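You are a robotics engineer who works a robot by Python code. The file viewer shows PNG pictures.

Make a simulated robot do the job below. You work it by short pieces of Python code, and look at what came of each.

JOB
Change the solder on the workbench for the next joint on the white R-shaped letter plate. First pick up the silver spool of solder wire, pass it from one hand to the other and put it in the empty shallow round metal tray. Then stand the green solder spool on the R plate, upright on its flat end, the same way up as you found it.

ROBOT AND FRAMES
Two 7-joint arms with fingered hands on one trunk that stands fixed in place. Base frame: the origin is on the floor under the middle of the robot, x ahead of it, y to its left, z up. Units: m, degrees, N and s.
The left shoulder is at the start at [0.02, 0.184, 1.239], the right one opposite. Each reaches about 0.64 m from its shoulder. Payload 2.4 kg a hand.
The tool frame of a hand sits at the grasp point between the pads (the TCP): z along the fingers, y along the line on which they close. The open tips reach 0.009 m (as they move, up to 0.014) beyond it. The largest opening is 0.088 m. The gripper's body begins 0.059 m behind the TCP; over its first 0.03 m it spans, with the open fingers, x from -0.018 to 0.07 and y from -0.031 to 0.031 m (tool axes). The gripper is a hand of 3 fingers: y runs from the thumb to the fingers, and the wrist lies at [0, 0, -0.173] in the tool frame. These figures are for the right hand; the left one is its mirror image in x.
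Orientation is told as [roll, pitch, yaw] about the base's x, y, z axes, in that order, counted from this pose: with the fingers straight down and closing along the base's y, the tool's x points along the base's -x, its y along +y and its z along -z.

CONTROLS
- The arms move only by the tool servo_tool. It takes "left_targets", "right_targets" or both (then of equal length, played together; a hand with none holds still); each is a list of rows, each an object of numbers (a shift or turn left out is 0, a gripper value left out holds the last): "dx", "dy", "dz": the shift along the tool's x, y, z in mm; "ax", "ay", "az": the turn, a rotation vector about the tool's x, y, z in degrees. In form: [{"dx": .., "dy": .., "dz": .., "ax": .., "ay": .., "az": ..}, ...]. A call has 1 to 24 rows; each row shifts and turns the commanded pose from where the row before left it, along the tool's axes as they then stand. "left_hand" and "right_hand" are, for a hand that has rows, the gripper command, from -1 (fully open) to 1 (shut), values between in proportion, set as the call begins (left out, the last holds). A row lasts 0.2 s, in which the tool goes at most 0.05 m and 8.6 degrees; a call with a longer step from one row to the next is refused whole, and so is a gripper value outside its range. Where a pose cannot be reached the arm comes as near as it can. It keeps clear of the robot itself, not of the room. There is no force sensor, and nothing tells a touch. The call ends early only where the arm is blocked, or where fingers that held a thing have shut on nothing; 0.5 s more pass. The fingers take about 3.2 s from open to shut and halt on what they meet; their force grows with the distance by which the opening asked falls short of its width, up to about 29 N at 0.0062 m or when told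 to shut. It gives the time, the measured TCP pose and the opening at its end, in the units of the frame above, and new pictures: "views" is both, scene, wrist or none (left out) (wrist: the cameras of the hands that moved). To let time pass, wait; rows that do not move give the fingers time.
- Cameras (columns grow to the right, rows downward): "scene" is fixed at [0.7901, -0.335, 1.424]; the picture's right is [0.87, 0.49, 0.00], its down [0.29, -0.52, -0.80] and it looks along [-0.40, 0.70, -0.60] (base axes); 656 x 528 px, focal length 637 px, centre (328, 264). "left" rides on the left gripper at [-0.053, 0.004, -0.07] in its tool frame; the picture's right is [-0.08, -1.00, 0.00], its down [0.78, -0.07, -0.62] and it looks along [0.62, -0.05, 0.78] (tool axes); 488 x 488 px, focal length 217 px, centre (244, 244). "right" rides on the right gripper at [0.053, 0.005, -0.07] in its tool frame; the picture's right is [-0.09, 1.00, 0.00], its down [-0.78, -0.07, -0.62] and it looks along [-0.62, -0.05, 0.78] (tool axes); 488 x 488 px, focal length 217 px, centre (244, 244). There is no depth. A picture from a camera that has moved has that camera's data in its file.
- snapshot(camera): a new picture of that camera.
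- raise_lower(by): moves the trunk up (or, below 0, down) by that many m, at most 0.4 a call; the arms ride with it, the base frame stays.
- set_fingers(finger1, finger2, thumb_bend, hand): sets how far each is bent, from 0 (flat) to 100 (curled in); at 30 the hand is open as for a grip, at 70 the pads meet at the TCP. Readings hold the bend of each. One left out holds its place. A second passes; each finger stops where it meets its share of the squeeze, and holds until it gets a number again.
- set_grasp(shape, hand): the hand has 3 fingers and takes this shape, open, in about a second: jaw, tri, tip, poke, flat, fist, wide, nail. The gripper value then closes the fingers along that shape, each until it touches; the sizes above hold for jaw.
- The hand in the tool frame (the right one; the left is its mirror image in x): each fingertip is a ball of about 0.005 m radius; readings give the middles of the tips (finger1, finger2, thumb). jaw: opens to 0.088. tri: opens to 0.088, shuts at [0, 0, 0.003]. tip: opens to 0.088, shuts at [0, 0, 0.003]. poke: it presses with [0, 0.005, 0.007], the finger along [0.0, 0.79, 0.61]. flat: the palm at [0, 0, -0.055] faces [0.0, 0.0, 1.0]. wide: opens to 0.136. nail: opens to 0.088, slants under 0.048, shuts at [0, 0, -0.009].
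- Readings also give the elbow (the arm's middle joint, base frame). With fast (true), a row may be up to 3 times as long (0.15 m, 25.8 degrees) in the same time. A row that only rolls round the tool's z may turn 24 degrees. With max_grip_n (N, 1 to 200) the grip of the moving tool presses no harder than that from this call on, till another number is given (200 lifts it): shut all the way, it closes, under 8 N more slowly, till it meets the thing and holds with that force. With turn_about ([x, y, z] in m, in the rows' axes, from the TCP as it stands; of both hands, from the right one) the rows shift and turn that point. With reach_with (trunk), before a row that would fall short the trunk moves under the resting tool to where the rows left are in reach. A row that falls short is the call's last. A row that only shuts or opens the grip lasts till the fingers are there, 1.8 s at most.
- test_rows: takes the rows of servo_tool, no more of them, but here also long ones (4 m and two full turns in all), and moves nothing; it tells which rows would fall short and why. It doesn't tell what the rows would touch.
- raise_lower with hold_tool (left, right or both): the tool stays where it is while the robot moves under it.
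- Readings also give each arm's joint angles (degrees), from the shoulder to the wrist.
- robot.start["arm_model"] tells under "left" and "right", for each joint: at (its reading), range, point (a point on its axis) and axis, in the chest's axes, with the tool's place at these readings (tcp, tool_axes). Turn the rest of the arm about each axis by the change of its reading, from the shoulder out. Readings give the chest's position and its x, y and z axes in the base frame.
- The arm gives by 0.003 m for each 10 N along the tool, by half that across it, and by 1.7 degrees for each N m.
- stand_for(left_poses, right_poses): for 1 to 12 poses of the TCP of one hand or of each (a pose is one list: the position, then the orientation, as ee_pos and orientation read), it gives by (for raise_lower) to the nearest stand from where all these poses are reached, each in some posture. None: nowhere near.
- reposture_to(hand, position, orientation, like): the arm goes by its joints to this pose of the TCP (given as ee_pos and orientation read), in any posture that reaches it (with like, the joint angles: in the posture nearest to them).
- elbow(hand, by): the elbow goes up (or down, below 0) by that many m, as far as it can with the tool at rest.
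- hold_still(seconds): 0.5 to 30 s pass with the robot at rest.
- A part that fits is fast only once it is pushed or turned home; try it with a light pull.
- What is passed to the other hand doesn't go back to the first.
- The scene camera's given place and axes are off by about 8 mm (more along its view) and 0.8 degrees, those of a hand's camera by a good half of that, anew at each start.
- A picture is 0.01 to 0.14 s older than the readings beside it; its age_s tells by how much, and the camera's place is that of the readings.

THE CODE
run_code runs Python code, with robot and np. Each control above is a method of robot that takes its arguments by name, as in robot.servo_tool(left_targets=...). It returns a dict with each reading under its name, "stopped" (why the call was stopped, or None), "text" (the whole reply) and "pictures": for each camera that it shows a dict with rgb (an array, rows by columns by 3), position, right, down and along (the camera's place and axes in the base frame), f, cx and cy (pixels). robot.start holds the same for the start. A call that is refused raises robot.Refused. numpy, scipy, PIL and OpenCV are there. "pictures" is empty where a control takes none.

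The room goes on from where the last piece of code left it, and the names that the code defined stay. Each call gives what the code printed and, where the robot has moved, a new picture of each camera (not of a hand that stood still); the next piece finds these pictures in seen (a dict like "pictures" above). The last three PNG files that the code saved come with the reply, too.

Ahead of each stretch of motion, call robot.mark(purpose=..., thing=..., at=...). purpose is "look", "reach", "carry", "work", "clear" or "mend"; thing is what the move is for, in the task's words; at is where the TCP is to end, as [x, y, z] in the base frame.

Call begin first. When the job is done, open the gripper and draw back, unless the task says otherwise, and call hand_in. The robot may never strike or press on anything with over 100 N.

Request:
begin()

```text
The code runs in /workdir/runs/start0.
clock: 0.0
left_ee_pos: [0.1853, 0.2699, 1.0119]
left_orientation: [-0.1, 0.1, 0.1]
left_gripper_width: 0.0879
left_shape: jaw
left_bend: [30.0, 30.0, 30.0]
left_fingertips: [[-0.0086, 0.0496, 0.0034], [0.0083, 0.049, 0.0025], [0.0003, -0.0502, 0.0033]]
left_joint angles: [144.1, 17.7, -21.6, 143.8, 14.1, 3.3, 48.3]
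left_elbow: [0.1729, 0.2653, 1.407]
right_ee_pos: [0.2736, 0.0294, 1.0922]
right_orientation: [0.1, -0.1, 0.2]
right_gripper_width: 0.0878
right_shape: jaw
right_bend: [30.0, 30.0, 30.0]
right_fingertips: [[0.0082, 0.049, 0.0041], [-0.0081, 0.0488, 0.0036], [0.0002, -0.0501, 0.0026]]
right_joint angles: [134.7, -6.4, 50.1, 101.3, -40.3, -49.9, -18.7]
right_elbow: [0.1964, -0.1379, 1.3926]
trunk travel left (down, up): [-0.452, 0.378]
chest position: [0.0005, 0.0003, 1.238]
chest axes: [[1.0, 0.0, -0.0002], [0.0, 1.0, -0.0001], [0.0002, 0.0001, 1.0]]
at 0 s; pictures: scene, right, left
```

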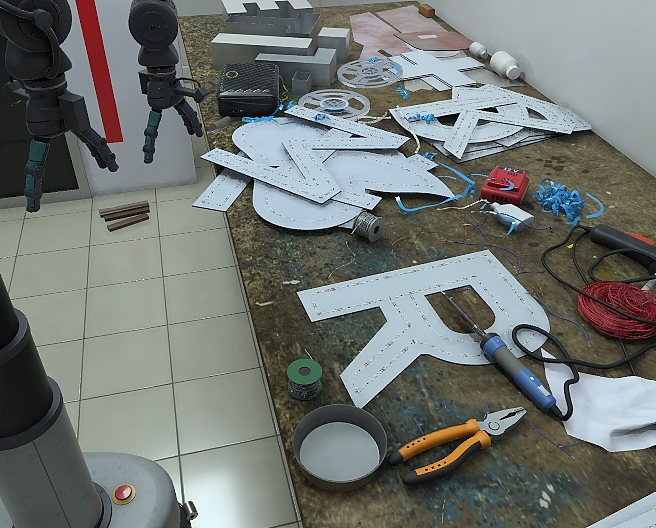

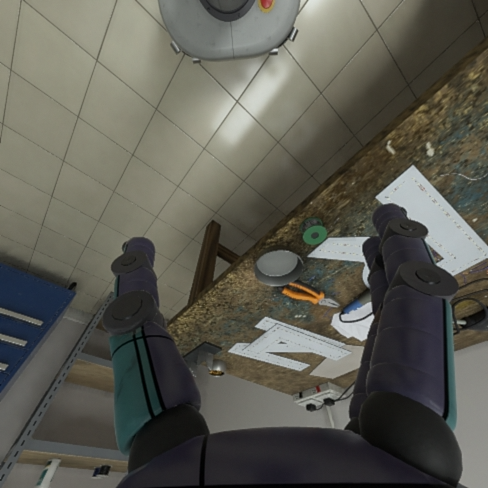

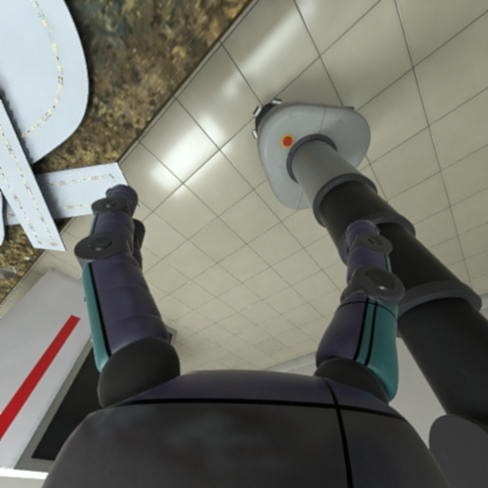

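```python
import numpy as np, json
from PIL import Image
print(robot.start.keys())
P0=robot.start['pictures']
for k,v in P0.items():
    print(k,{a:b for a,b in v.items() if a!='rgb'})
print(json.dumps(robot.start['arm_model'],default=str))
def crop(p,box,s,name):
    im=Image.fromarray(np.asarray(p['rgb']).astype(np.uint8)).crop(box)
    im=im.resize((im.width*s,im.height*s),Image.LANCZOS); im.save(name)
crop(P0['scene'],(320,180,420,270),9,'a.png')
crop(P0['scene'],(260,330,420,510),5,'b.png')
crop(P0['right'],(230,150,488,350),4,'c.png')
```

```text
dict_keys(['stopped', 'text', 'clock', 'left_ee_pos', 'left_orientation', 'left_gripper_width', 'left_shape', 'left_bend', 'left_fingertips', 'left_joint angles', 'left_elbow', 'right_ee_pos', 'right_orientation', 'right_gripper_width', 'right_shape', 'right_bend', 'right_fingertips', 'right_joint angles', 'right_elbow', 'trunk travel left (down, up)', 'chest position', 'chest axes', 'pictures', 'arm_model'])
scene {'position': array([ 0.7901, -0.335 ,  1.424 ]), 'right': array([0.8693, 0.4943, 0.    ]), 'down': array([ 0.295 , -0.5188, -0.8024]), 'along': array([-0.3966,  0.6976, -0.5967]), 'f': 636.7, 'cx': 328.0, 'cy': 264.0, 'age_s': 0.093}
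right {'position': array([0.2209, 0.0342, 1.1618]), 'right': array([0.0823, 0.9966, 0.0011]), 'down': array([ 0.7805, -0.0652,  0.6217]), 'along': array([ 0.6197, -0.0504, -0.7833]), 'f': 216.6, 'cx': 244.0, 'cy': 244.0, 'age_s': 0.087}
left {'position': array([0.2381, 0.2739, 1.0808]), 'right': array([ 0.0849, -0.9964,  0.0013]), 'down': array([-0.779 , -0.0655,  0.6236]), 'along': array([-0.6212, -0.0539, -0.7818]), 'f': 216.6, 'cx': 244.0, 'cy': 244.0, 'age_s': 0.073}
{"left": {"at": [144.1, 17.72, -21.55, 143.81, 14.12, 3.26, 48.28], "range": [[-66.0, 170.0], [-23.0, 147.0], [-147.0, 147.0], [2.0, 144.0], [-164.0, 164.0], [-115.0, 115.0], [-172.0, 172.0]], "point": [[0.0197, 0.123, 0.0002], [0.0197, 0.1842, 0.0003], [0.0598, 0.206, 0.0556], [0.1713, 0.2662, 0.1682], [0.1913, 0.2755, 0.0962], [0.1847, 0.2697, -0.0537], [0.1846, 0.2696, -0.1087]], "axis": [[0.0, -1.0, -0.0001], [-0.8102, -0.0001, 0.5862], [-0.5584, -0.3043, -0.7718], [-0.4636, 0.8859, -0.0139], [0.0445, 0.039, 0.9982], [0.6655, -0.7464, -0.0005], [0.0021, 0.0011, 1.0]], "slides": [false, false, false, false, false, false, false], "tcp": [0.1843, 0.2695, -0.2268], "tool_axes": [[-1.0, 0.0001, 0.0021], [0.0001, 1.0, -0.0011], [-0.0021, -0.0011, -1.0]]}, "right": {"at": [134.72, -6.4, 50.05, 101.26, -40.27, -49.95, -18.74], "range": [[-66.0, 170.0], [-23.0, 147.0], [-147.0, 147.0], [2.0, 144.0], [-164.0, 164.0], [-115.0, 115.0], [-172.0, 172.0]], "point": [[0.0197, -0.1233, 0.0002], [0.0197, -0.1845, 0.0002], [0.0704, -0.1765, 0.0504], [0.1988, -0.1378, 0.154], [0.2363, -0.0798, 0.1239], [0.2733, 0.0291, 0.0274], [0.2733, 0.0291, -0.0276]], "axis": [[0.0, -1.0, -0.0001], [0.7038, 0.0001, -0.7104], [0.706, 0.1114, 0.6994], [-0.5904, 0.638, 0.4943], [0.2458, 0.7255, -0.6428], [0.9474, -0.32, 0.0011], [0.0013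, 0.0005, -1.0]], "slides": [false, false, false, false, false, false, false], "tcp": [0.2735, 0.0292, -0.1457], "tool_axes": [[-1.0, -0.0013, -0.0013], [-0.0013, 1.0, 0.0005], [0.0013, 0.0005, -1.0]]}}
at 0 s; pictures: a.png, b.png, c.png
```

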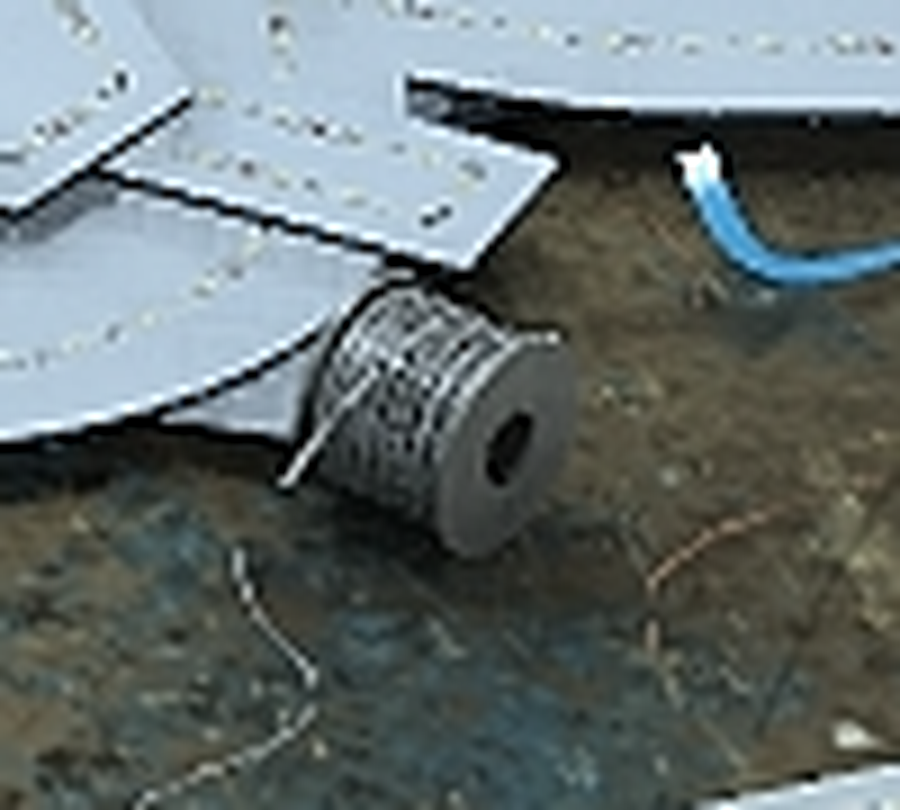

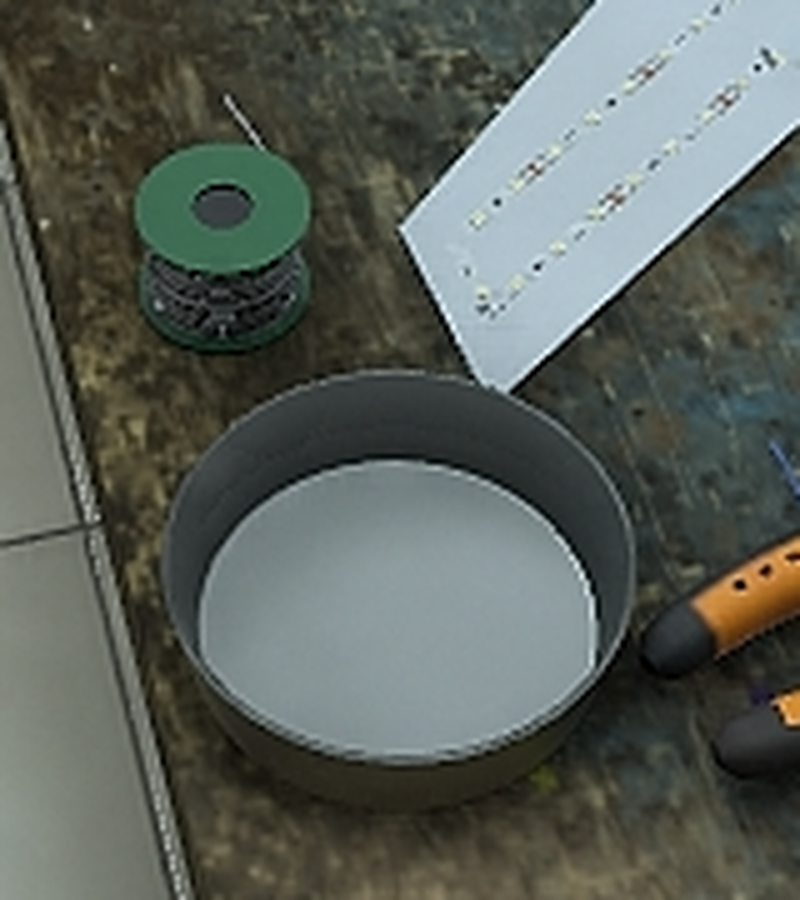

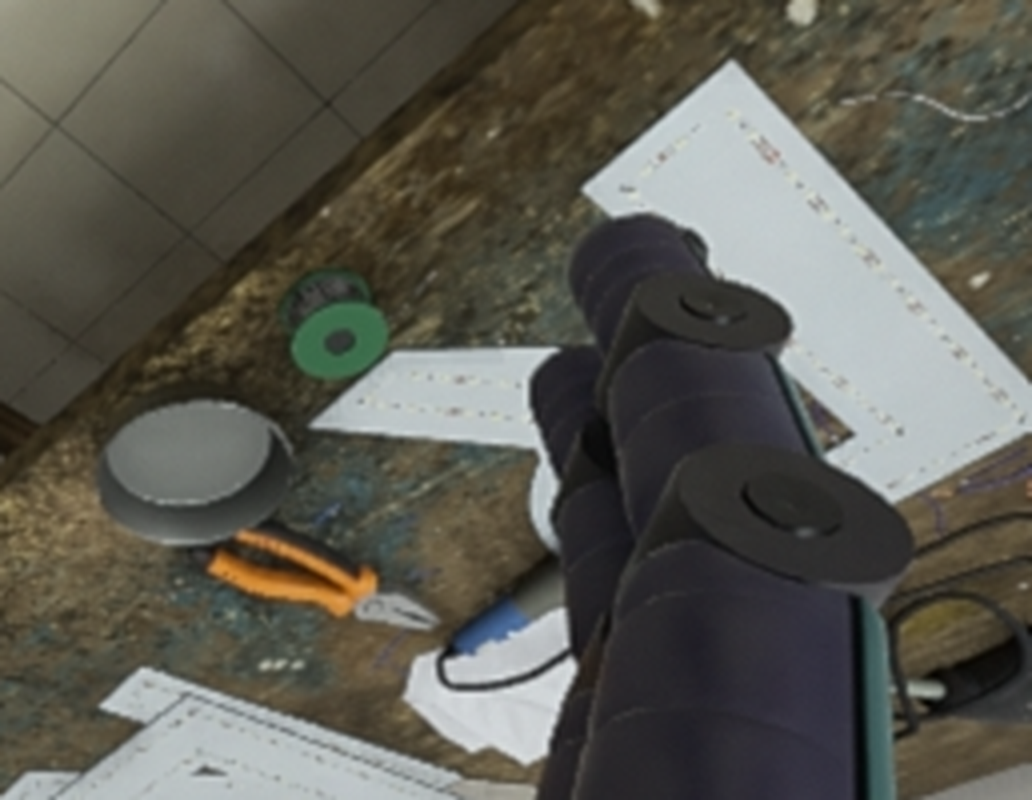

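```python
def ray(p,u,v):
    d=np.array(p['along'])+np.array(p['right'])*(u-p['cx'])/p['f']+np.array(p['down'])*(v-p['cy'])/p['f']
    return np.array(p['position']),d/np.linalg.norm(d)
def tri(*obs):
    A=np.zeros((3,3));b=np.zeros(3);R=[]
    for p,u,v in obs:
        o,d=ray(p,u,v);M=np.eye(3)-np.outer(d,d);A+=M;b+=M@o;R.append((o,M))
    x=np.linalg.solve(A,b)
    return x,[round(float(np.linalg.norm(M@(x-o))),4) for o,M in R]
def onz(p,u,v,z):
    o,d=ray(p,u,v);return o+d*(z-o[2])/d[2]
def proj(p,X):
    X=np.asarray(X)-np.array(p['position'])
    z=X@np.array(p['along'])
    return np.stack([p['cx']+p['f']*(X@np.array(p['right']))/z,p['cy']+p['f']*(X@np.array(p['down']))/z],-1)
np.set_printoptions(precision=4,suppress=True)
S,Rr,Ll=P0['scene'],P0['right'],P0['left']
print('green top',tri((S,304.4,371.4),(Rr,315,235.5)))
print('leg',tri((S,340,376.2),(Rr,328.25,237.75)))
print('stem1',tri((S,297,292),(Rr,413.25,165)))
print('stem2',tri((S,311,321),(Rr,375.5,197.25)))
print('plier tip',tri((S,526,410),(Rr,339.5,306.3)))
print('N corner',tri((S,192.5,206),(Ll,118,162)))
crop(S,(280,230,580,430),4,'a.png')
crop(S,(180,100,440,260),4,'b.png')
crop(Ll,(0,0,260,290),4,'c.png')
```

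```text
green top (array([0.4791, 0.1509, 0.8233]), [0.0002, 0.0002])
leg (array([0.51  , 0.1901, 0.794 ]), [0.0002, 0.0002])
stem1 (array([0.3668, 0.3097, 0.7953]), [0.0019, 0.0019])
stem2 (array([0.4211, 0.262 , 0.7967]), [0.0012, 0.0012])
plier tip (array([0.7436, 0.2524, 0.8013]), [0.0024, 0.0024])
N corner (array([0.1439, 0.3753, 0.8595]), [0.0217, 0.0217])
at 0 s; pictures: a.png, b.png, c.png
```

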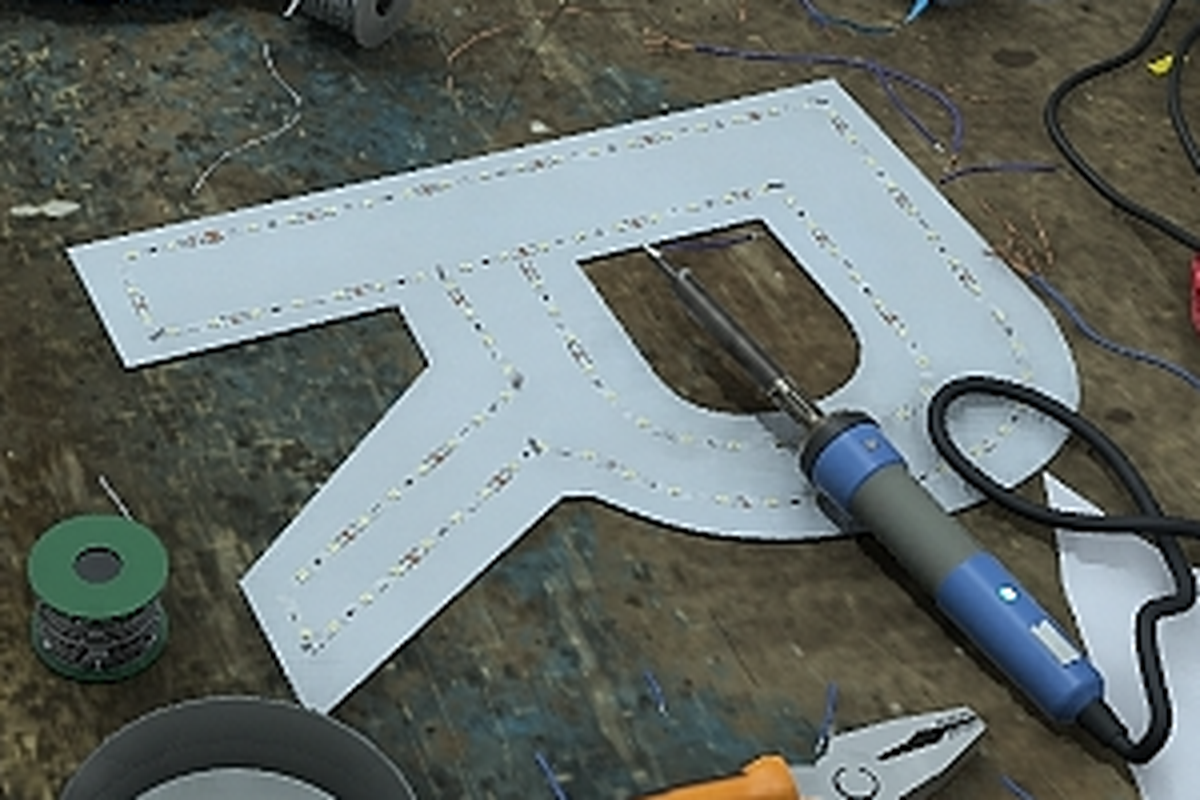

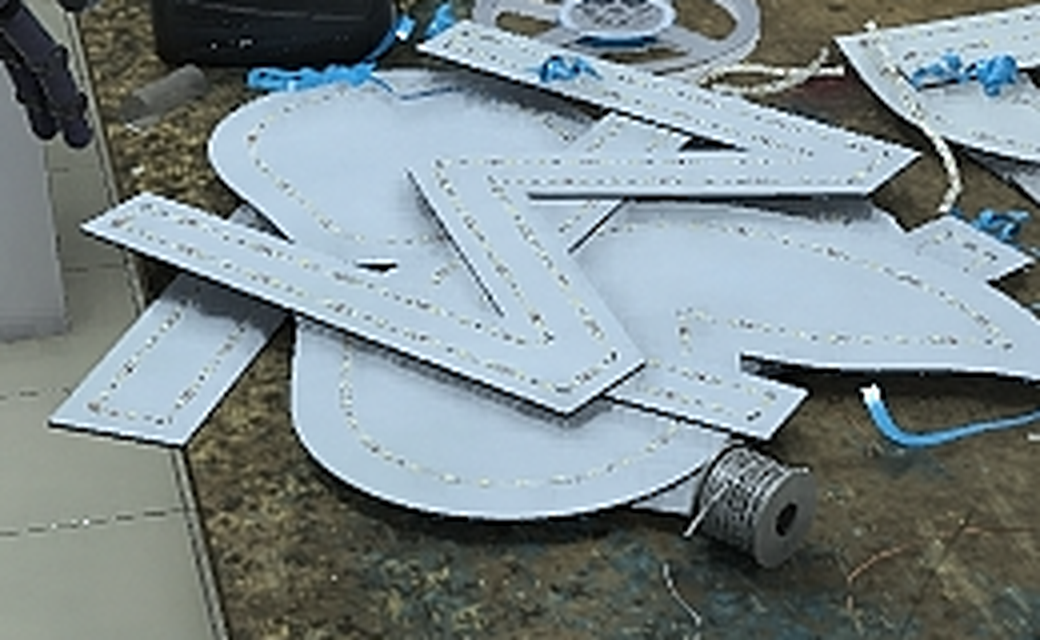

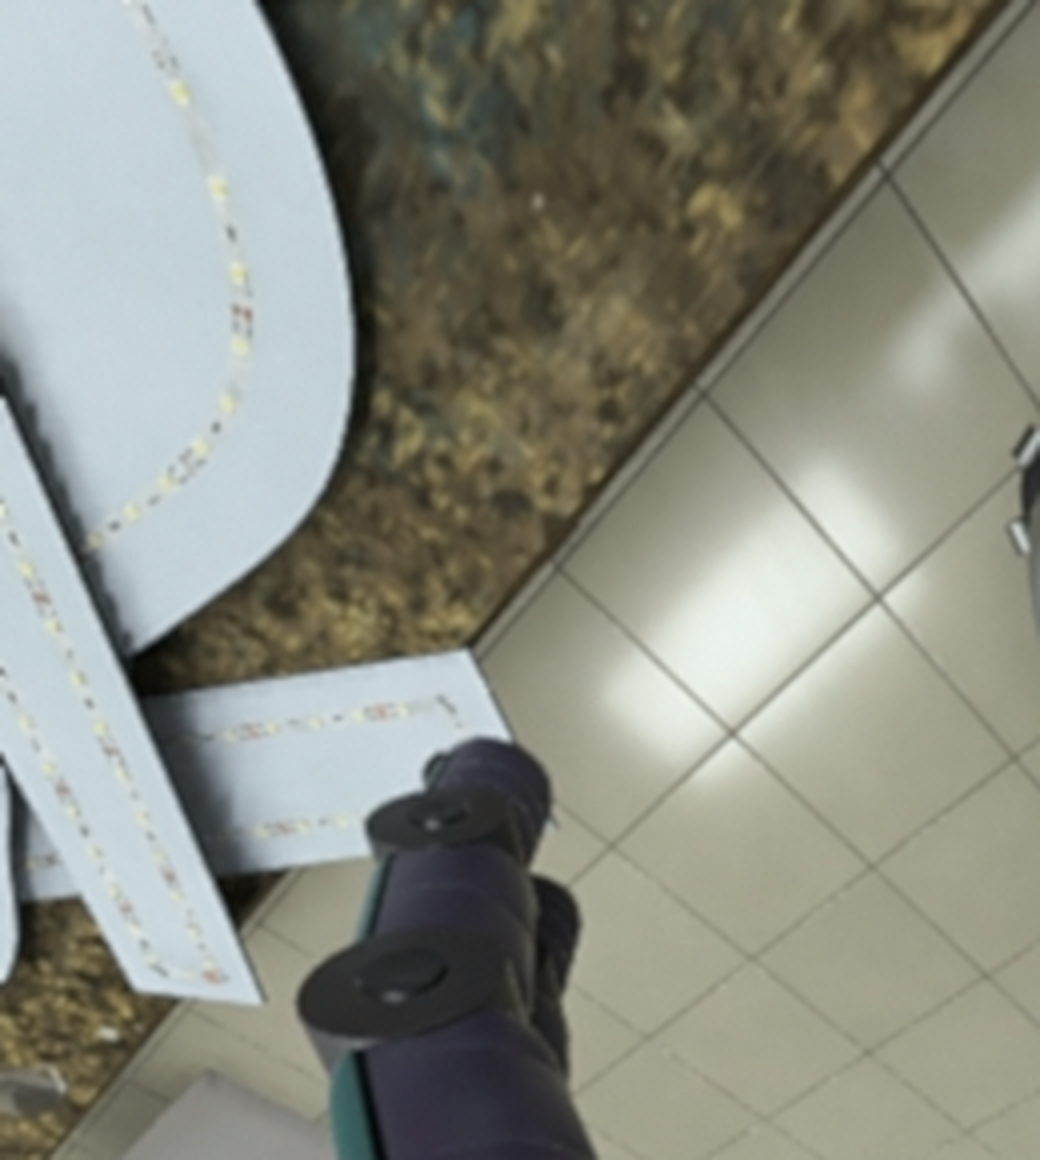

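```python
import cv2
print(tri((S,226.25,211),(Ll,118,162.3)))
print(tri((S,200.25,157),(Ll,65.5,250.75)))
print(tri((S,215.75,148.25),(Ll,33.3,247.5)))
def ortho(p,z,x0,x1,y0,y1,res,name=None,grid=0.05):
    xs=np.arange(x1,x0,-res);ys=np.arange(y1,y0,-res)
    X,Y=np.meshgrid(xs,ys,indexing='ij')
    uv=proj(p,np.stack([X,Y,np.full_like(X,z)],-1)).astype(np.float32)-0.5
    im=cv2.remap(np.asarray(p['rgb']).astype(np.uint8),uv[...,0],uv[...,1],cv2.INTER_CUBIC)
    im=np.ascontiguousarray(im)
    if grid:
        for x in np.arange(np.ceil(x0/grid)*grid,x1,grid):
            r=int(round((x1-x)/res));cv2.line(im,(0,r),(im.shape[1],r),(255,255,0),1);cv2.putText(im,'%.2f'%x,(2,r-2),0,0.45,(255,0,0),1)
        for y in np.arange(np.ceil(y0/grid)*grid,y1,grid):
            c=int(round((y1-y)/res));cv2.line(im,(c,0),(c,im.shape[0]),(255,255,0),1);cv2.putText(im,'%.2f'%y,(c+2,12),0,0.45,(255,0,0),1)
    if name: Image.fromarray(im).save(name)
    return im
ortho(S,0.794,0.0,0.8,-0.1,0.8,0.0008,'a.png');
print('silver face centre',onz(S,320+508/9,180+447/9,0.815))
print('silver centre',onz(S,320+440/9,180+418/9,0.815))
print('tray floor',onz(S,260+398/5,330+620/5,0.795))
print('tray rim',onz(S,260+398/5,330+565/5,0.825),onz(S,260+162/5,330+565/5,0.825),onz(S,260+635/5,330+565/5,0.825))
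print('green',onz(S,260+135/5,330+207/5,0.823),onz(S,260+311/5,330+207/5,0.823))
for h in ['left','right']:
    pos=np.array(robot.start[h+'_ee_pos']);R0=np.diag([-1,1,-1.])
    for t in robot.start[h+'_fingertips']:
        print(h,proj(S,pos+R0@np.array(t)))
crop(S,(0,60,220,230),5,'b.png')
```

```text
(array([0.1431, 0.4217, 0.8147]), [0.0051, 0.0051])
(array([0.0413, 0.4883, 0.8684]), [0.0027, 0.0027])
(array([0.0402, 0.5338, 0.865 ]), [0.0047, 0.0047])
silver face centre [0.409  0.5048 0.815 ]
silver centre [0.393  0.5074 0.815 ]
tray floor [0.5699 0.0801 0.795 ]
tray rim [0.5731 0.0735 0.825 ] [0.5262 0.0468 0.825 ] [0.6203 0.1003 0.825 ]
green [0.4594 0.1397 0.823 ] [0.4989 0.1622 0.823 ]
left [196.2177 140.8253]
left [186.9378 137.9437]
left [144.7179 167.2255]
right [ 97.9762 172.8849]
right [108.6588 176.1359]
right [ 28.0746 215.8554]
at 0 s; pictures: a.png, b.png
```

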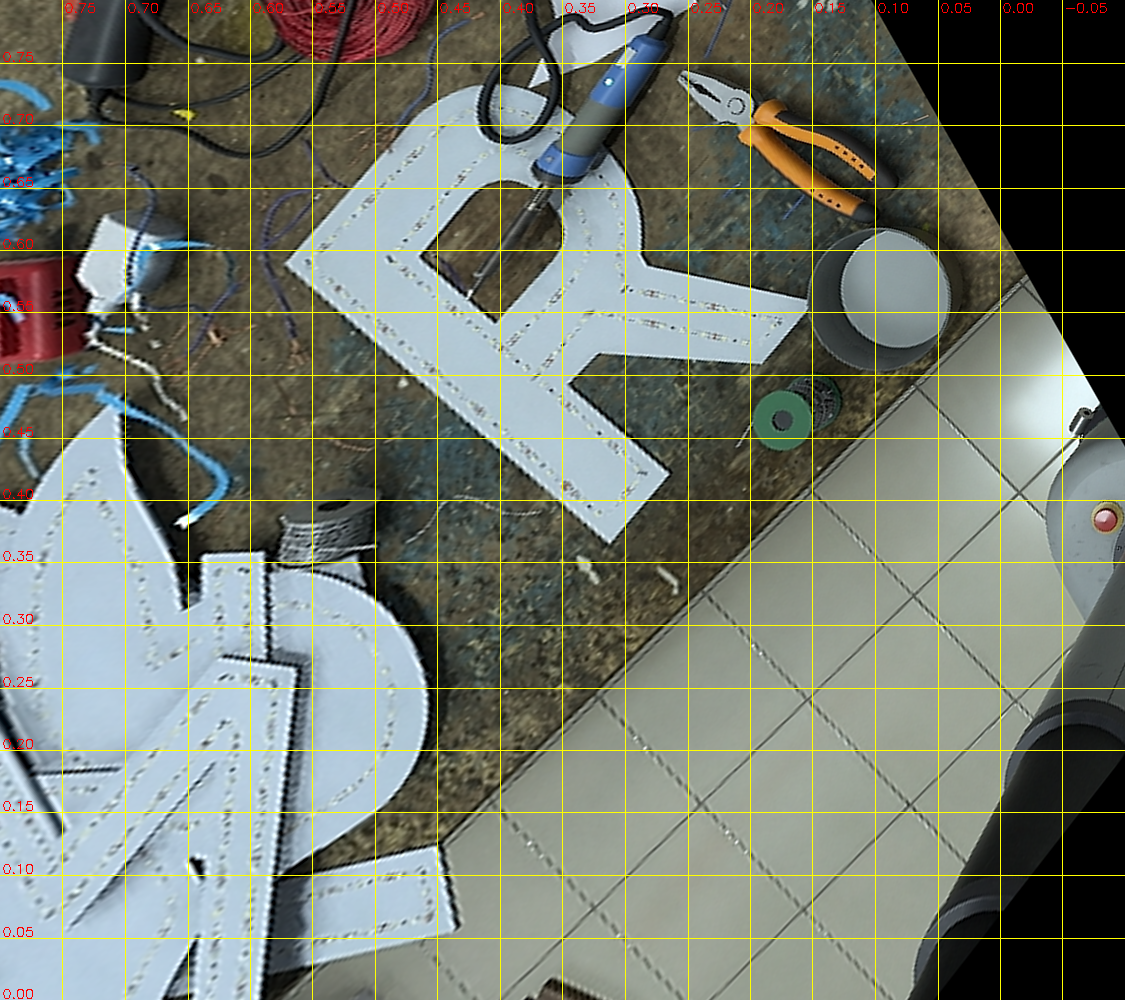

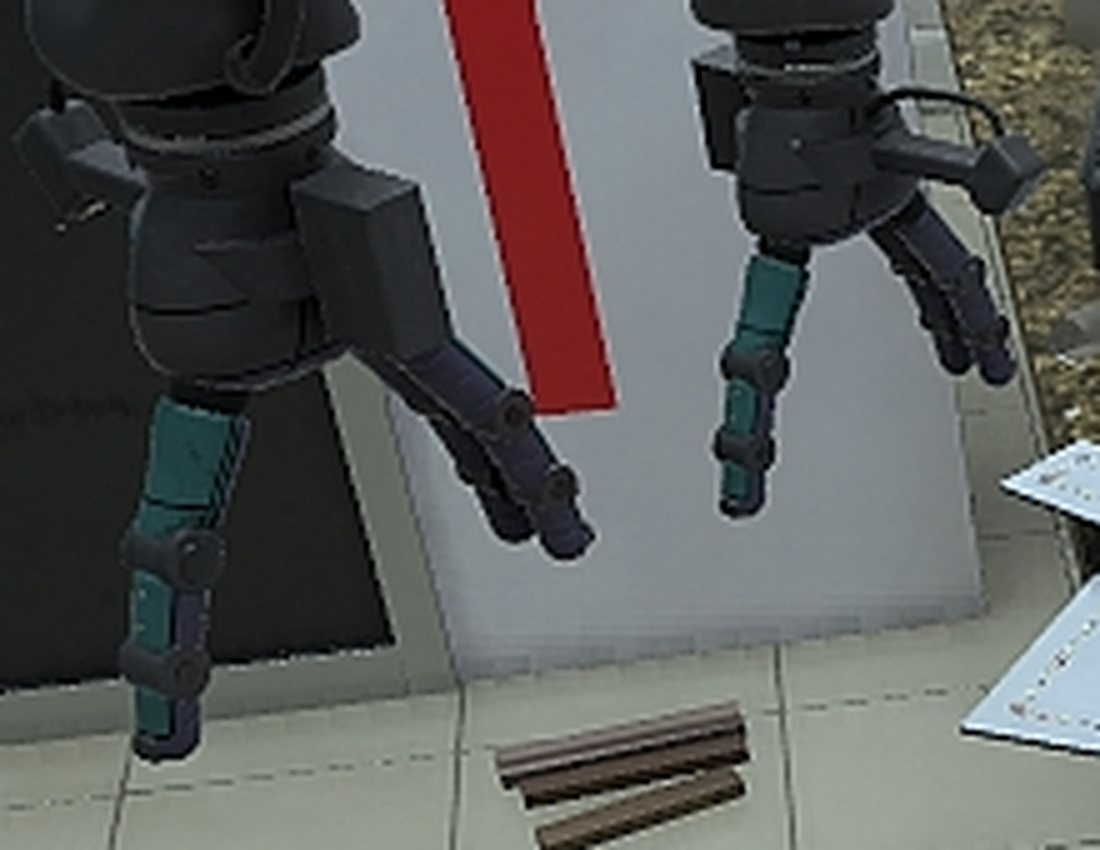

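```python
ortho(S,0,-1.6,0.9,-0.8,2.2,0.003,'a.png',grid=0);
ortho(Rr,0,-1.6,0.9,-0.8,2.2,0.003,'b.png',grid=0);
ortho(Ll,0,-1.6,0.9,-0.8,2.2,0.003,'c.png',grid=0);
```

```text
at 0 s; pictures: a.png, b.png, c.png
```

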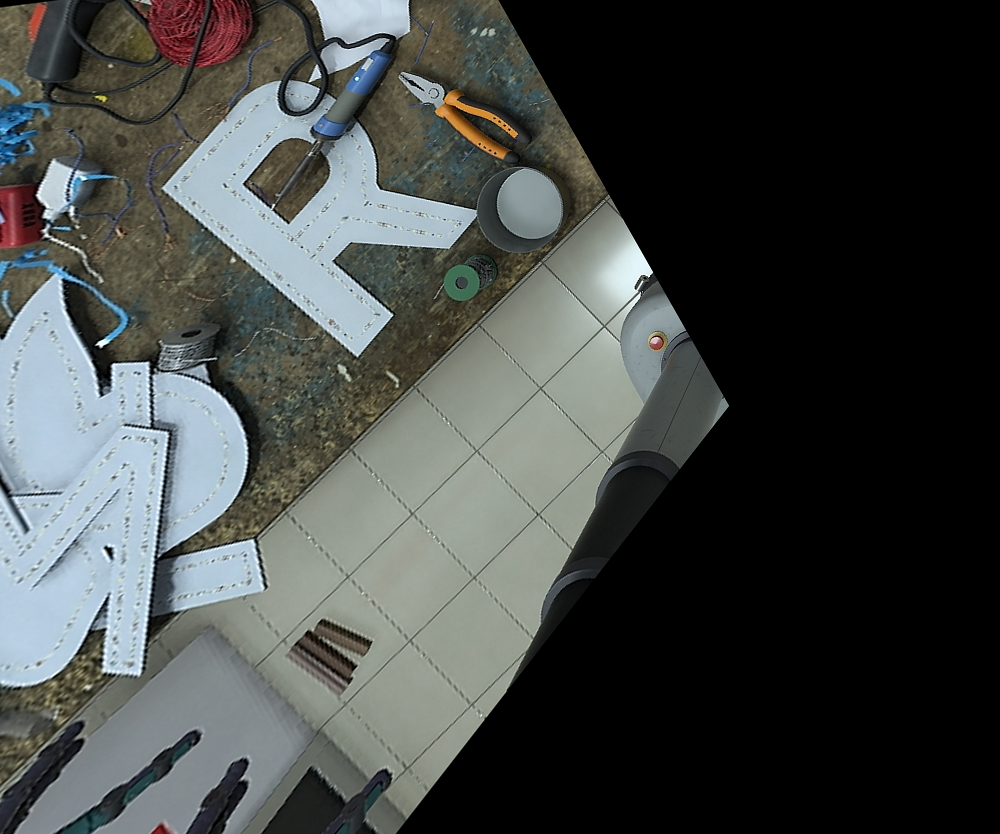

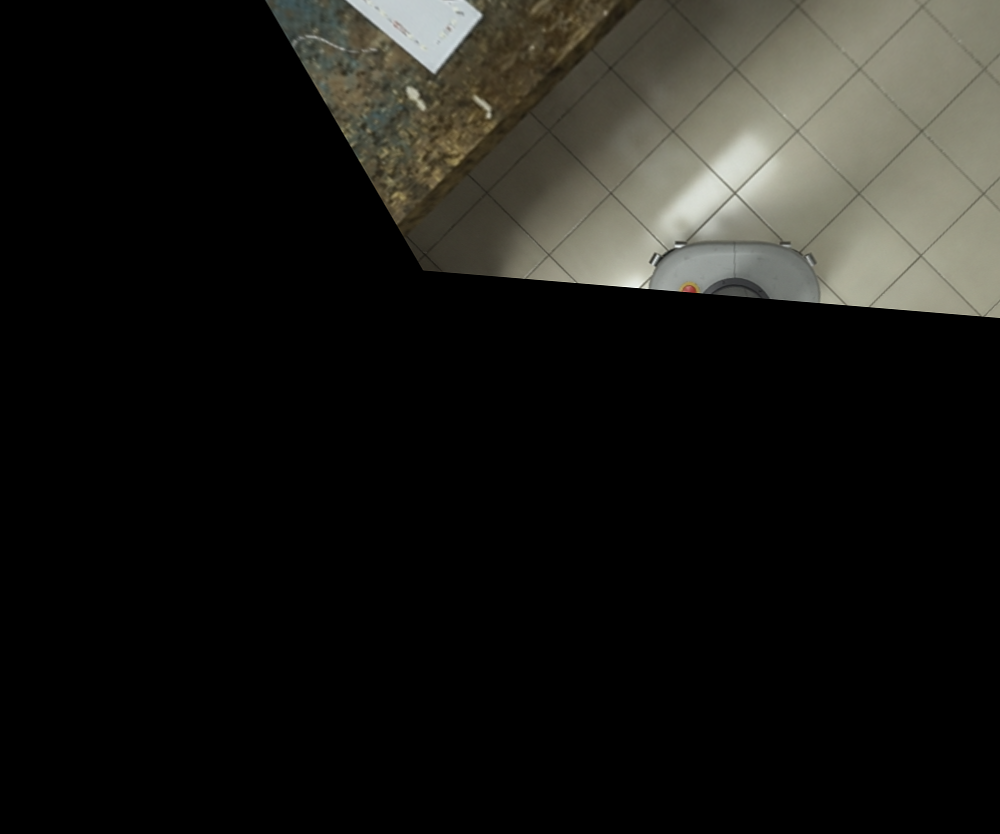

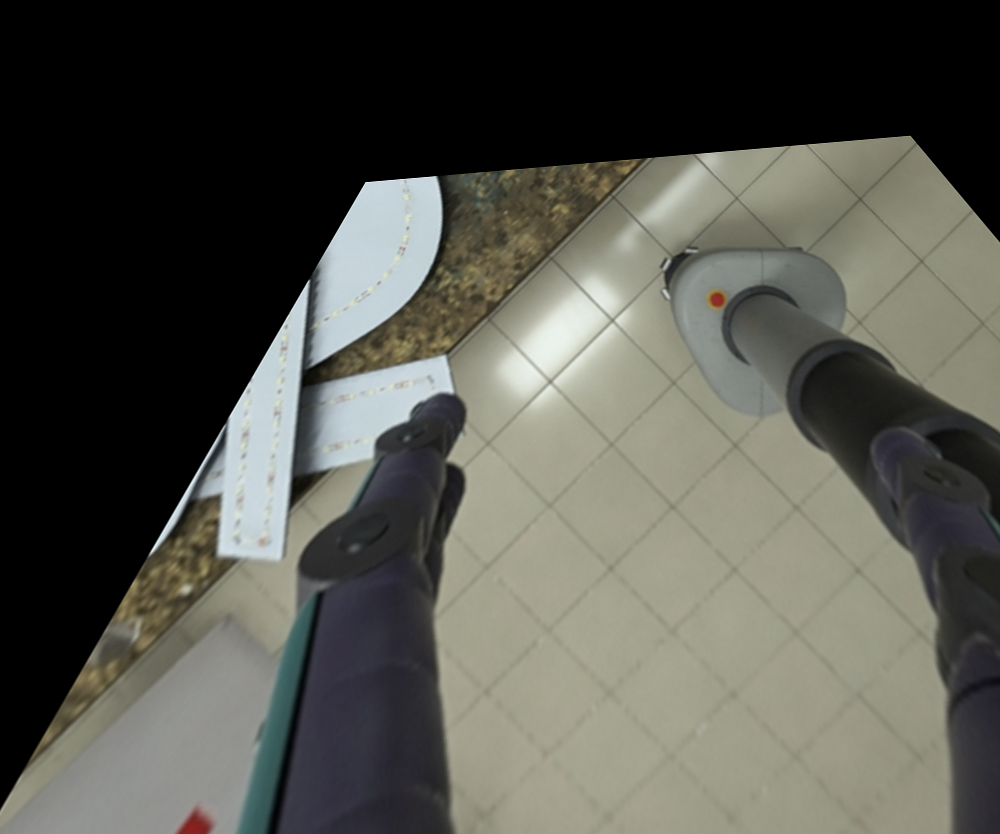

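```python
from scipy.optimize import least_squares
from scipy.spatial.transform import Rotation as Rot
from scipy.ndimage import map_coordinates, gaussian_filter
def o2w(c,r): return np.array([0.9-r*0.003,2.2-c*0.003,0])
seeds={'right':{(0,0):(735,194),(0,-1):(673,131),(1,-1):(611,194),(-1,0):(798,131),(-1,1):(861,194),(2,-1):(550,255),(-2,0):(861,68),(-1,2):(921,255),(0,-2):(610,68)},
'left':{(0,0):(738,199),(2,0):(613,321),(3,0):(552,382),(2,1):(675,383),(3,1):(613,444),(4,1):(551,505),(-1,1):(861,199),(-1,2):(923,261),(3,3):(736,568),(2,3):(798,505)},
'scene':{(2,0):(605,325),(3,0):(541,388),(4,0):(477,451),(5,0):(413,514),(6,0):(347,577),(3,1):(603,451),(4,1):(539,513),(5,1):(474,577),(6,1):(410,641)}}
polys={'scene':[(5,225),(95,215),(100,240),(160,235),(160,205),(190,215),(220,218),(290,520),(205,520),(185,470),(140,445),(85,445),(30,310),(5,265)],
'right':[(3,3),(150,3),(165,65),(290,70),(310,3),(480,3),(480,35),(240,245),(215,212),(180,270),(160,232),(115,232),(95,270),(3,250)],
'left':[(265,3),(484,3),(484,290),(385,185),(375,110),(300,92),(248,100),(255,180),(280,215),(310,220),(338,275),(310,335),(180,320),(150,250),(145,180),(128,160)]}
tile={}
for k in seeds:
    p=P0[k];g=gaussian_filter(np.asarray(p['rgb']).astype(float).mean(2),0.6)
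    ij=np.array(list(seeds[k].keys()),float);uv=np.array([proj(p,o2w(*v)) for v in seeds[k].values()])
    H,_=cv2.findHomography(ij,uv)
    m=np.zeros(g.shape,np.uint8);cv2.fillPoly(m,[np.array(polys[k])],1)
    hp=lambda a:(lambda w:w[:2]/w[2])(H@np.array([a[0],a[1],1.]))
    out=[];vis=cv2.resize(np.asarray(p['rgb']).astype(np.uint8),None,fx=2,fy=2)
    rng={'scene':((1,7),(-1,3)),'right':((-4,3),(-3,4)),'left':((-3,6),(-2,5))}[k]
    for ax in (0,1):
        for n in range(rng[ax][0],rng[ax][1]+1):
            for t in np.arange(rng[1-ax][0],rng[1-ax][1],0.125):
                if abs(t-round(t))<0.1: continue
                a=np.array([n,t] if ax==0 else [t,n]);b=a+(np.array([0,.01]) if ax==0 else np.array([.01,0]))
                q=hp(a);d=hp(b)-q;d/=np.linalg.norm(d);nn=np.array([-d[1],d[0]])
                if not(0<=q[0]<g.shape[1] and 0<=q[1]<g.shape[0]) or not m[int(q[1]),int(q[0])]: continue
                ss=np.arange(-4,4.01,0.1)
                pr=np.mean([map_coordinates(g,[(q[1]-.5+ss*nn[1]+e*d[1]),(q[0]-.5+ss*nn[0]+e*d[0])],order=3,mode='nearest') for e in(-2,0,2)],0)
                pr=pr-np.linspace(pr[0],pr[-1],len(ss))
                i=pr.argmin()
                if 10<i<70 and pr[i]<-4:
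                    w=q+ss[i]*nn;out.append((ax,n,w[0],w[1]));cv2.circle(vis,(int(w[0]*2),int(w[1]*2)),2,(255,0,0),-1)
    tile[k]=np.array(out);print(k,len(out));Image.fromarray(vis).save(k+'.png')
```

```text
right 335
left 392
scene 150
at 0 s; pictures: right.png, left.png, scene.png
```

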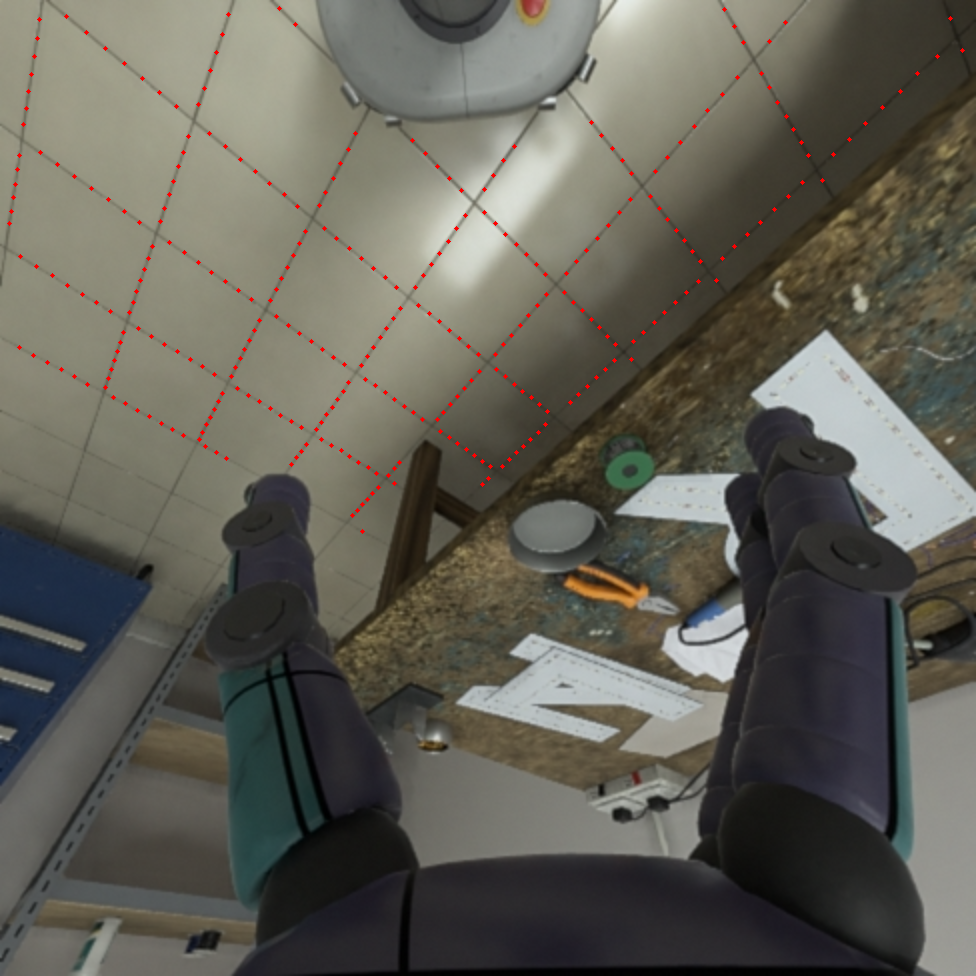

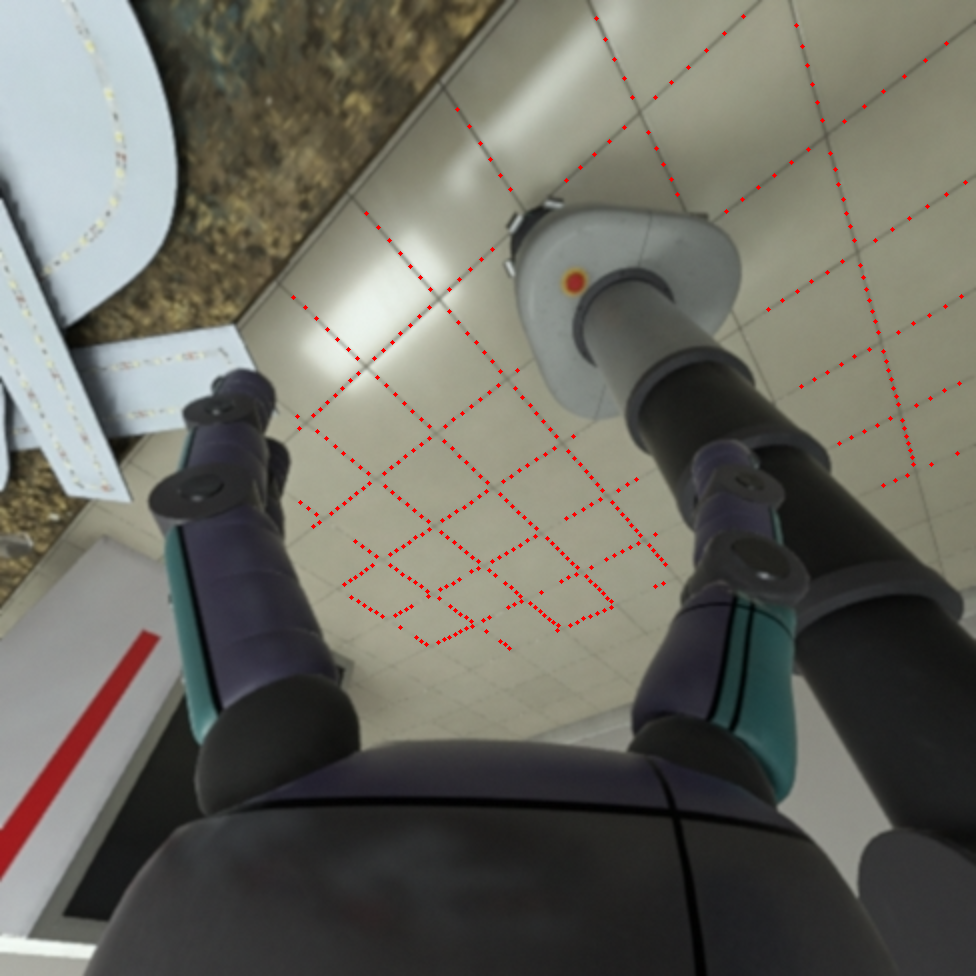

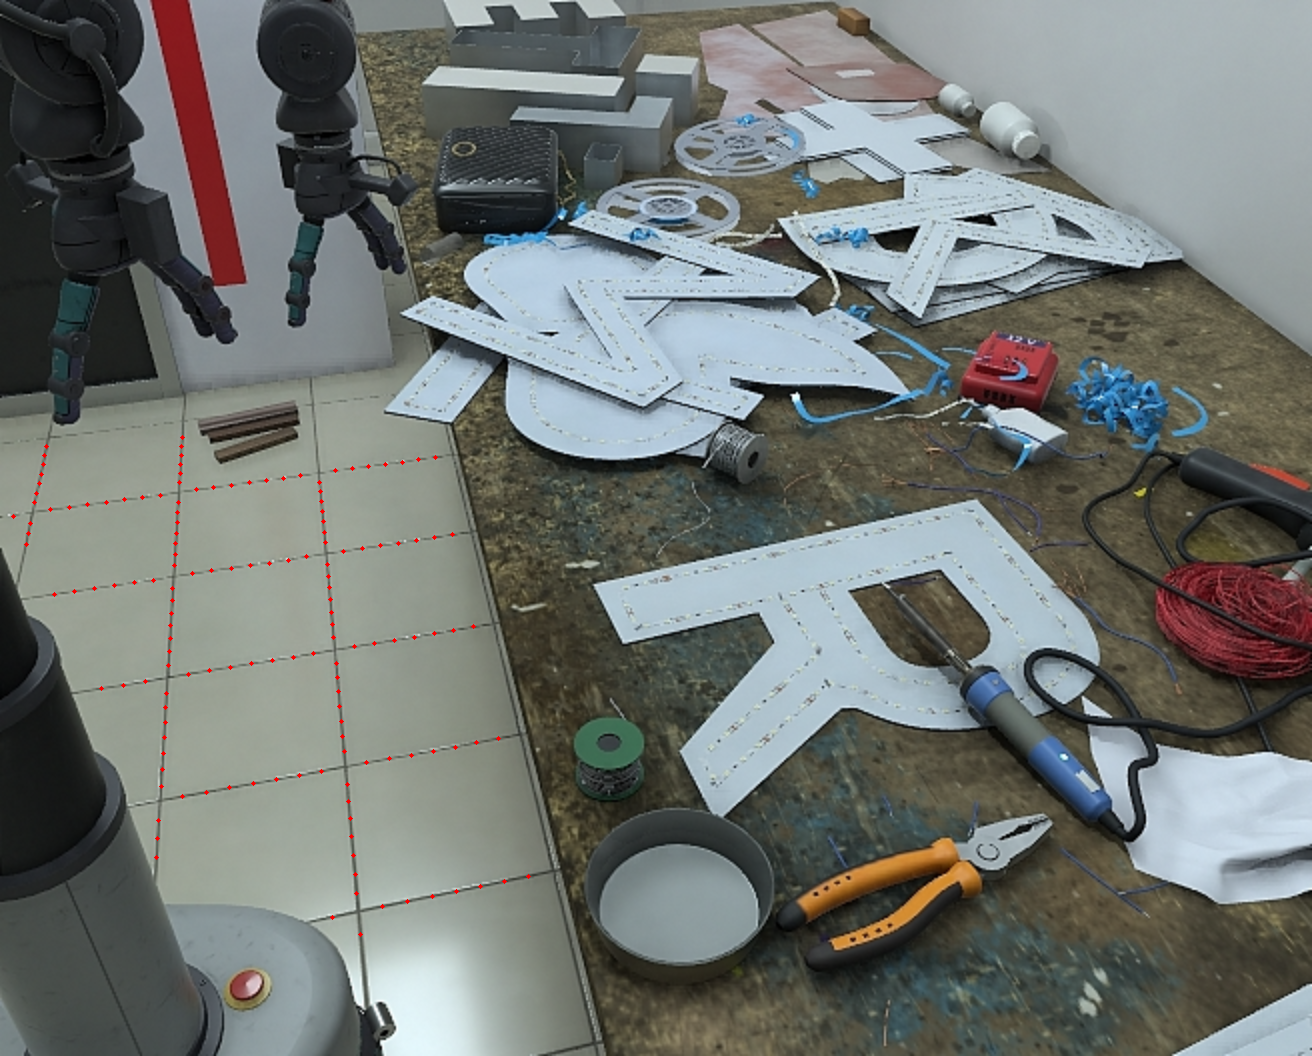

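```python
R0=np.diag([-1,1,-1.])
def rpy2R(o): return Rot.from_euler('xyz',o,degrees=True).as_matrix()@R0
def R2rpy(R): return Rot.from_matrix(R@R0).as_euler('xyz',degrees=True)
def corr(p,c):
    C=np.stack([p['right'],p['down'],p['along']],1);U,_,V=np.linalg.svd(C);C=U@V
    C2=C@Rot.from_rotvec(c[3:6]).as_matrix()
    q=dict(p);q['position']=np.array(p['position'])+C@c[:3];q['right'],q['down'],q['along']=C2.T
    return q
PICS={'S':('scene',S),'R0':('right',Rr),'L0':('left',Ll)}
matches={'green':[('S',304.4,371.4),('R0',315,235.5)],
'leg':[('S',340,376.0),('R0',328.25,237.75)],
'stem1':[('S',296.7,292.3),('R0',413.25,165)],
'stem2':[('S',311.7,322),('R0',375.5,197.25)],
'hole':[('S',470.5,284.6),('R0',443.7,259.3)],
'n1':[('S',226.25,211),('L0',118,162.3)],
'm1':[('S',200.25,157),('L0',65.5,250.75)],
'm2':[('S',215.75,148.25),('L0',33.3,247.5)],
'button':[('S',123.3,492.5),('L0',287.5,141.3)]}
known=[]
for h,obs in {'left':[(199,133.6),(191,131.4),(148.4,159.6)],'right':[(102.6,164),(113.2,167),(33.2,206.6)]}.items():
    pos=np.array(robot.start[h+'_ee_pos']);R=rpy2R(robot.start[h+'_orientation'])
    for t,o in zip(robot.start[h+'_fingertips'],obs): known.append(('S',pos+R@np.array(t),np.array(o),1.2))
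tiles={'S':tile['scene'],'R0':tile['right'],'L0':tile['left']}
idx={'scene':0,'right':6,'left':12}
def BA(verbose=True):
    global CAL,PT,GRID
    names=list(matches)
    extra=[k for k in PICS if PICS[k][0]!='scene']
    x0=np.concatenate([np.zeros(18),[0.31,-0.01,np.radians(135),0.263,0.263]]+[tri(*[(PICS[k][1],u,v) for k,u,v in matches[n]])[0] for n in names]+[np.zeros(6*len(extra))])
    e0=23+3*len(names)
    def res(x,parts=False):
        cam={k:corr(p,x[idx[c]:idx[c]+6]+(x[e0+6*extra.index(k):e0+6*extra.index(k)+6] if k in extra else 0)) for k,(c,p) in PICS.items()}
        r={}
        r['prior']=x[:18]/np.array([.006,.006,.01,.01,.01,.01]+[.003,.003,.004,.006,.006,.006]*2)
        r['extra']=x[e0:]/np.array([.0005,.0005,.0005,.002,.002,.002]*len(extra))
        o=x[18:20];th=x[20];A=np.array([[np.cos(th),np.sin(th)],[-np.sin(th),np.cos(th)]])
        for k,T in tiles.items():
            p=cam[k];ax=T[:,0].astype(int)
            P=np.c_[o+A[ax]*(T[:,1]*x[21+ax])[:,None],np.zeros(len(T))];D=np.c_[A[1-ax],np.zeros(len(T))]
            N=np.cross(P-p['position'],D);a,b,c=N@p['right'],N@p['down'],N@p['along']
            r['t'+k]=(a*(T[:,2]-p['cx'])+b*(T[:,3]-p['cy'])+c*p['f'])/np.hypot(a,b)/0.6
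        for i,n in enumerate(names):
            r[n]=np.concatenate([(proj(cam[k],x[23+3*i:26+3*i])-[u,v])/0.6 for k,u,v in matches[n]])
        r['known']=np.concatenate([(proj(cam[k],X)-o_)/s for k,X,o_,s in known])
        return r if parts else np.concatenate(list(r.values()))
    s=least_squares(res,x0,loss='soft_l1',f_scale=2,x_scale=0.01)
    x=s.x;CAL={c:x[i:i+6] for c,i in idx.items()};PT={n:x[23+3*i:26+3*i] for i,n in enumerate(names)};GRID=x[18:23]
    if verbose:
        sd=np.sqrt(np.diag(np.linalg.inv(s.jac.T@s.jac)))
        for c in CAL: print(c,CAL[c][:3]*1000,np.degrees(CAL[c][3:]),'sd',sd[idx[c]:idx[c]+3]*1000)
        print('grid',x[18:23])
        for k,v in res(x,True).items(): print(k,round(float(np.sqrt((v**2).mean())),2),PT.get(k,''))
        print(res(x,True)['known'])
BA()
```

```text
scene [-1.1101  0.9973 -6.3407] [-0.5521 -0.0616 -0.5452] sd [2.5191 0.9718 3.0224]
right [-5.0001 -2.1948  2.5368] [ 0.451  -0.0935  0.1432] sd [1.7907 2.2198 1.7263]
left [-2.1389  3.2855 -1.5065] [ 0.2097  0.0946 -0.1071] sd [1.6999 1.6673 1.9452]
grid [ 0.3104 -0.0077  2.351   0.2623  0.2624]
prior 0.76 
extra 0.17 
tS 0.22 
tR0 0.15 
tL0 0.2 
green 0.27 [0.48   0.147  0.8121]
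leg 0.19 [0.5113 0.1871 0.7827]
stem1 0.16 [0.366  0.3077 0.7832]
stem2 0.14 [0.4221 0.2606 0.783 ]
hole 0.32 [0.5968 0.4637 0.7841]
n1 0.84 [0.1273 0.4369 0.7863]
m1 0.15 [-0.0226  0.5522  0.8067]
m2 0.65 [-0.022   0.6043  0.8047]
button 0.22 [0.0618 0.1065 0.2688]
known 0.39 
[ 0.385  -0.0972 -0.6415 -0.7397 -0.1025 -0.3134 -0.2867  0.3059 -0.2588
  0.5416  0.2122 -0.0562]
at 0 s; pictures: none, as the robot has not moved
```

```python
Sc=corr(S,CAL['scene']);Rc=corr(Rr,CAL['right'])
# average a few stills for less grain
ims=[np.asarray(robot.snapshot(camera='scene')['pictures']['scene']['rgb']).astype(float) for _ in range(3)]
Sc['rgb']=np.mean(ims+[np.asarray(S['rgb']).astype(float)],0).astype(np.uint8)
def circ(c,n,r,N=120):
    n=np.array(n,float);n/=np.linalg.norm(n);a=np.cross(n,[0.3,0.5,0.81]);a/=np.linalg.norm(a);b=np.cross(n,a)
    t=np.linspace(0,2*np.pi,N);return np.array(c)+r*(np.outer(np.cos(t),a)+np.outer(np.sin(t),b))
def cdist(p,c,n,r,pts):
    uv=proj(p,circ(c,n,r,400));out=[]
    for q in pts:
        i=np.linalg.norm(uv[:-1]-q,axis=1).argmin();d=uv[i+1]-uv[i];d/=np.linalg.norm(d)
        out.append(d[0]*(q[1]-uv[i][1])-d[1]*(q[0]-uv[i][0]))
    return np.array(out)
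def over(p,box,s,curves,name):
    im=Image.fromarray(np.asarray(p['rgb']).astype(np.uint8)).crop(box);im=np.array(im.resize((im.width*s,im.height*s),Image.LANCZOS))
    for C in curves:
        for q in np.atleast_2d(proj(p,C)):
            cv2.circle(im,(int((q[0]-box[0])*s),int((q[1]-box[1])*s)),1,(255,0,0),-1)
    Image.fromarray(im).save(name)
B=lambda L:np.array(L)/5+[260,330]
rim=B([(162,568),(635,565),(398,370),(400,764),(230,432),(560,425),(215,685),(570,700)])
flo=B([(200,622),(598,625),(398,461),(260,505),(540,508)])
ZB=0.780
f=lambda x:np.r_[cdist(Sc,[x[0],x[1],x[2]],[0,0,1],x[3],rim),cdist(Sc,[x[0],x[1],ZB+.002],[0,0,1],x[4],flo)]
s=least_squares(f,[.57,.08,.815,.055,.05],diff_step=1e-4);TR=s.x;print('tray',TR,s.fun)
gt=B([(135,208),(311,206),(223,143),(223,273),(160,162),(287,253)]);gb=B([(224,353),(141,300),(310,298),(165,335),(285,335)])
f=lambda x:np.r_[cdist(Sc,[x[0],x[1],x[2]],[0,0,1],x[3],gt),cdist(Sc,[x[0],x[1],ZB],[0,0,1],x[3],gb)]
s=least_squares(f,[.48,.147,.812,.023],diff_step=1e-4);GR=s.x;print('green',GR,s.fun)
over(Sc,(260,330,420,510),5,[circ(TR[:3],[0,0,1],TR[3]),circ([*TR[:2],ZB+.002],[0,0,1],TR[4]),circ(GR[:3],[0,0,1],GR[3],50),circ([*GR[:2],ZB],[0,0,1],GR[3],50)],'a.png')
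over(Rc,(240,200,350,300),8,[circ(TR[:3],[0,0,1],TR[3]),circ([*TR[:2],ZB+.002],[0,0,1],TR[4]),circ(GR[:3],[0,0,1],GR[3],50),circ([*GR[:2],ZB],[0,0,1],GR[3],50)],'b.png')
crop(Sc,(340,200,395,250),18,'c.png')
```

```text
tray [0.5718 0.0778 0.8064 0.0556 0.0479] [ 0.4647 -0.1591  0.3035  0.4582 -0.5139  0.1493  0.0774 -0.7243 -0.2143
  0.1404 -0.3356 -0.1614  0.5563]
green [0.4796 0.1482 0.8108 0.0231] [ 0.0527 -0.1692 -0.0777  0.0027  0.2514  0.1471 -0.0259 -0.1703 -0.0466
 -0.0888  0.1727]
at 0 s; pictures: a.png, b.png, c.png
```

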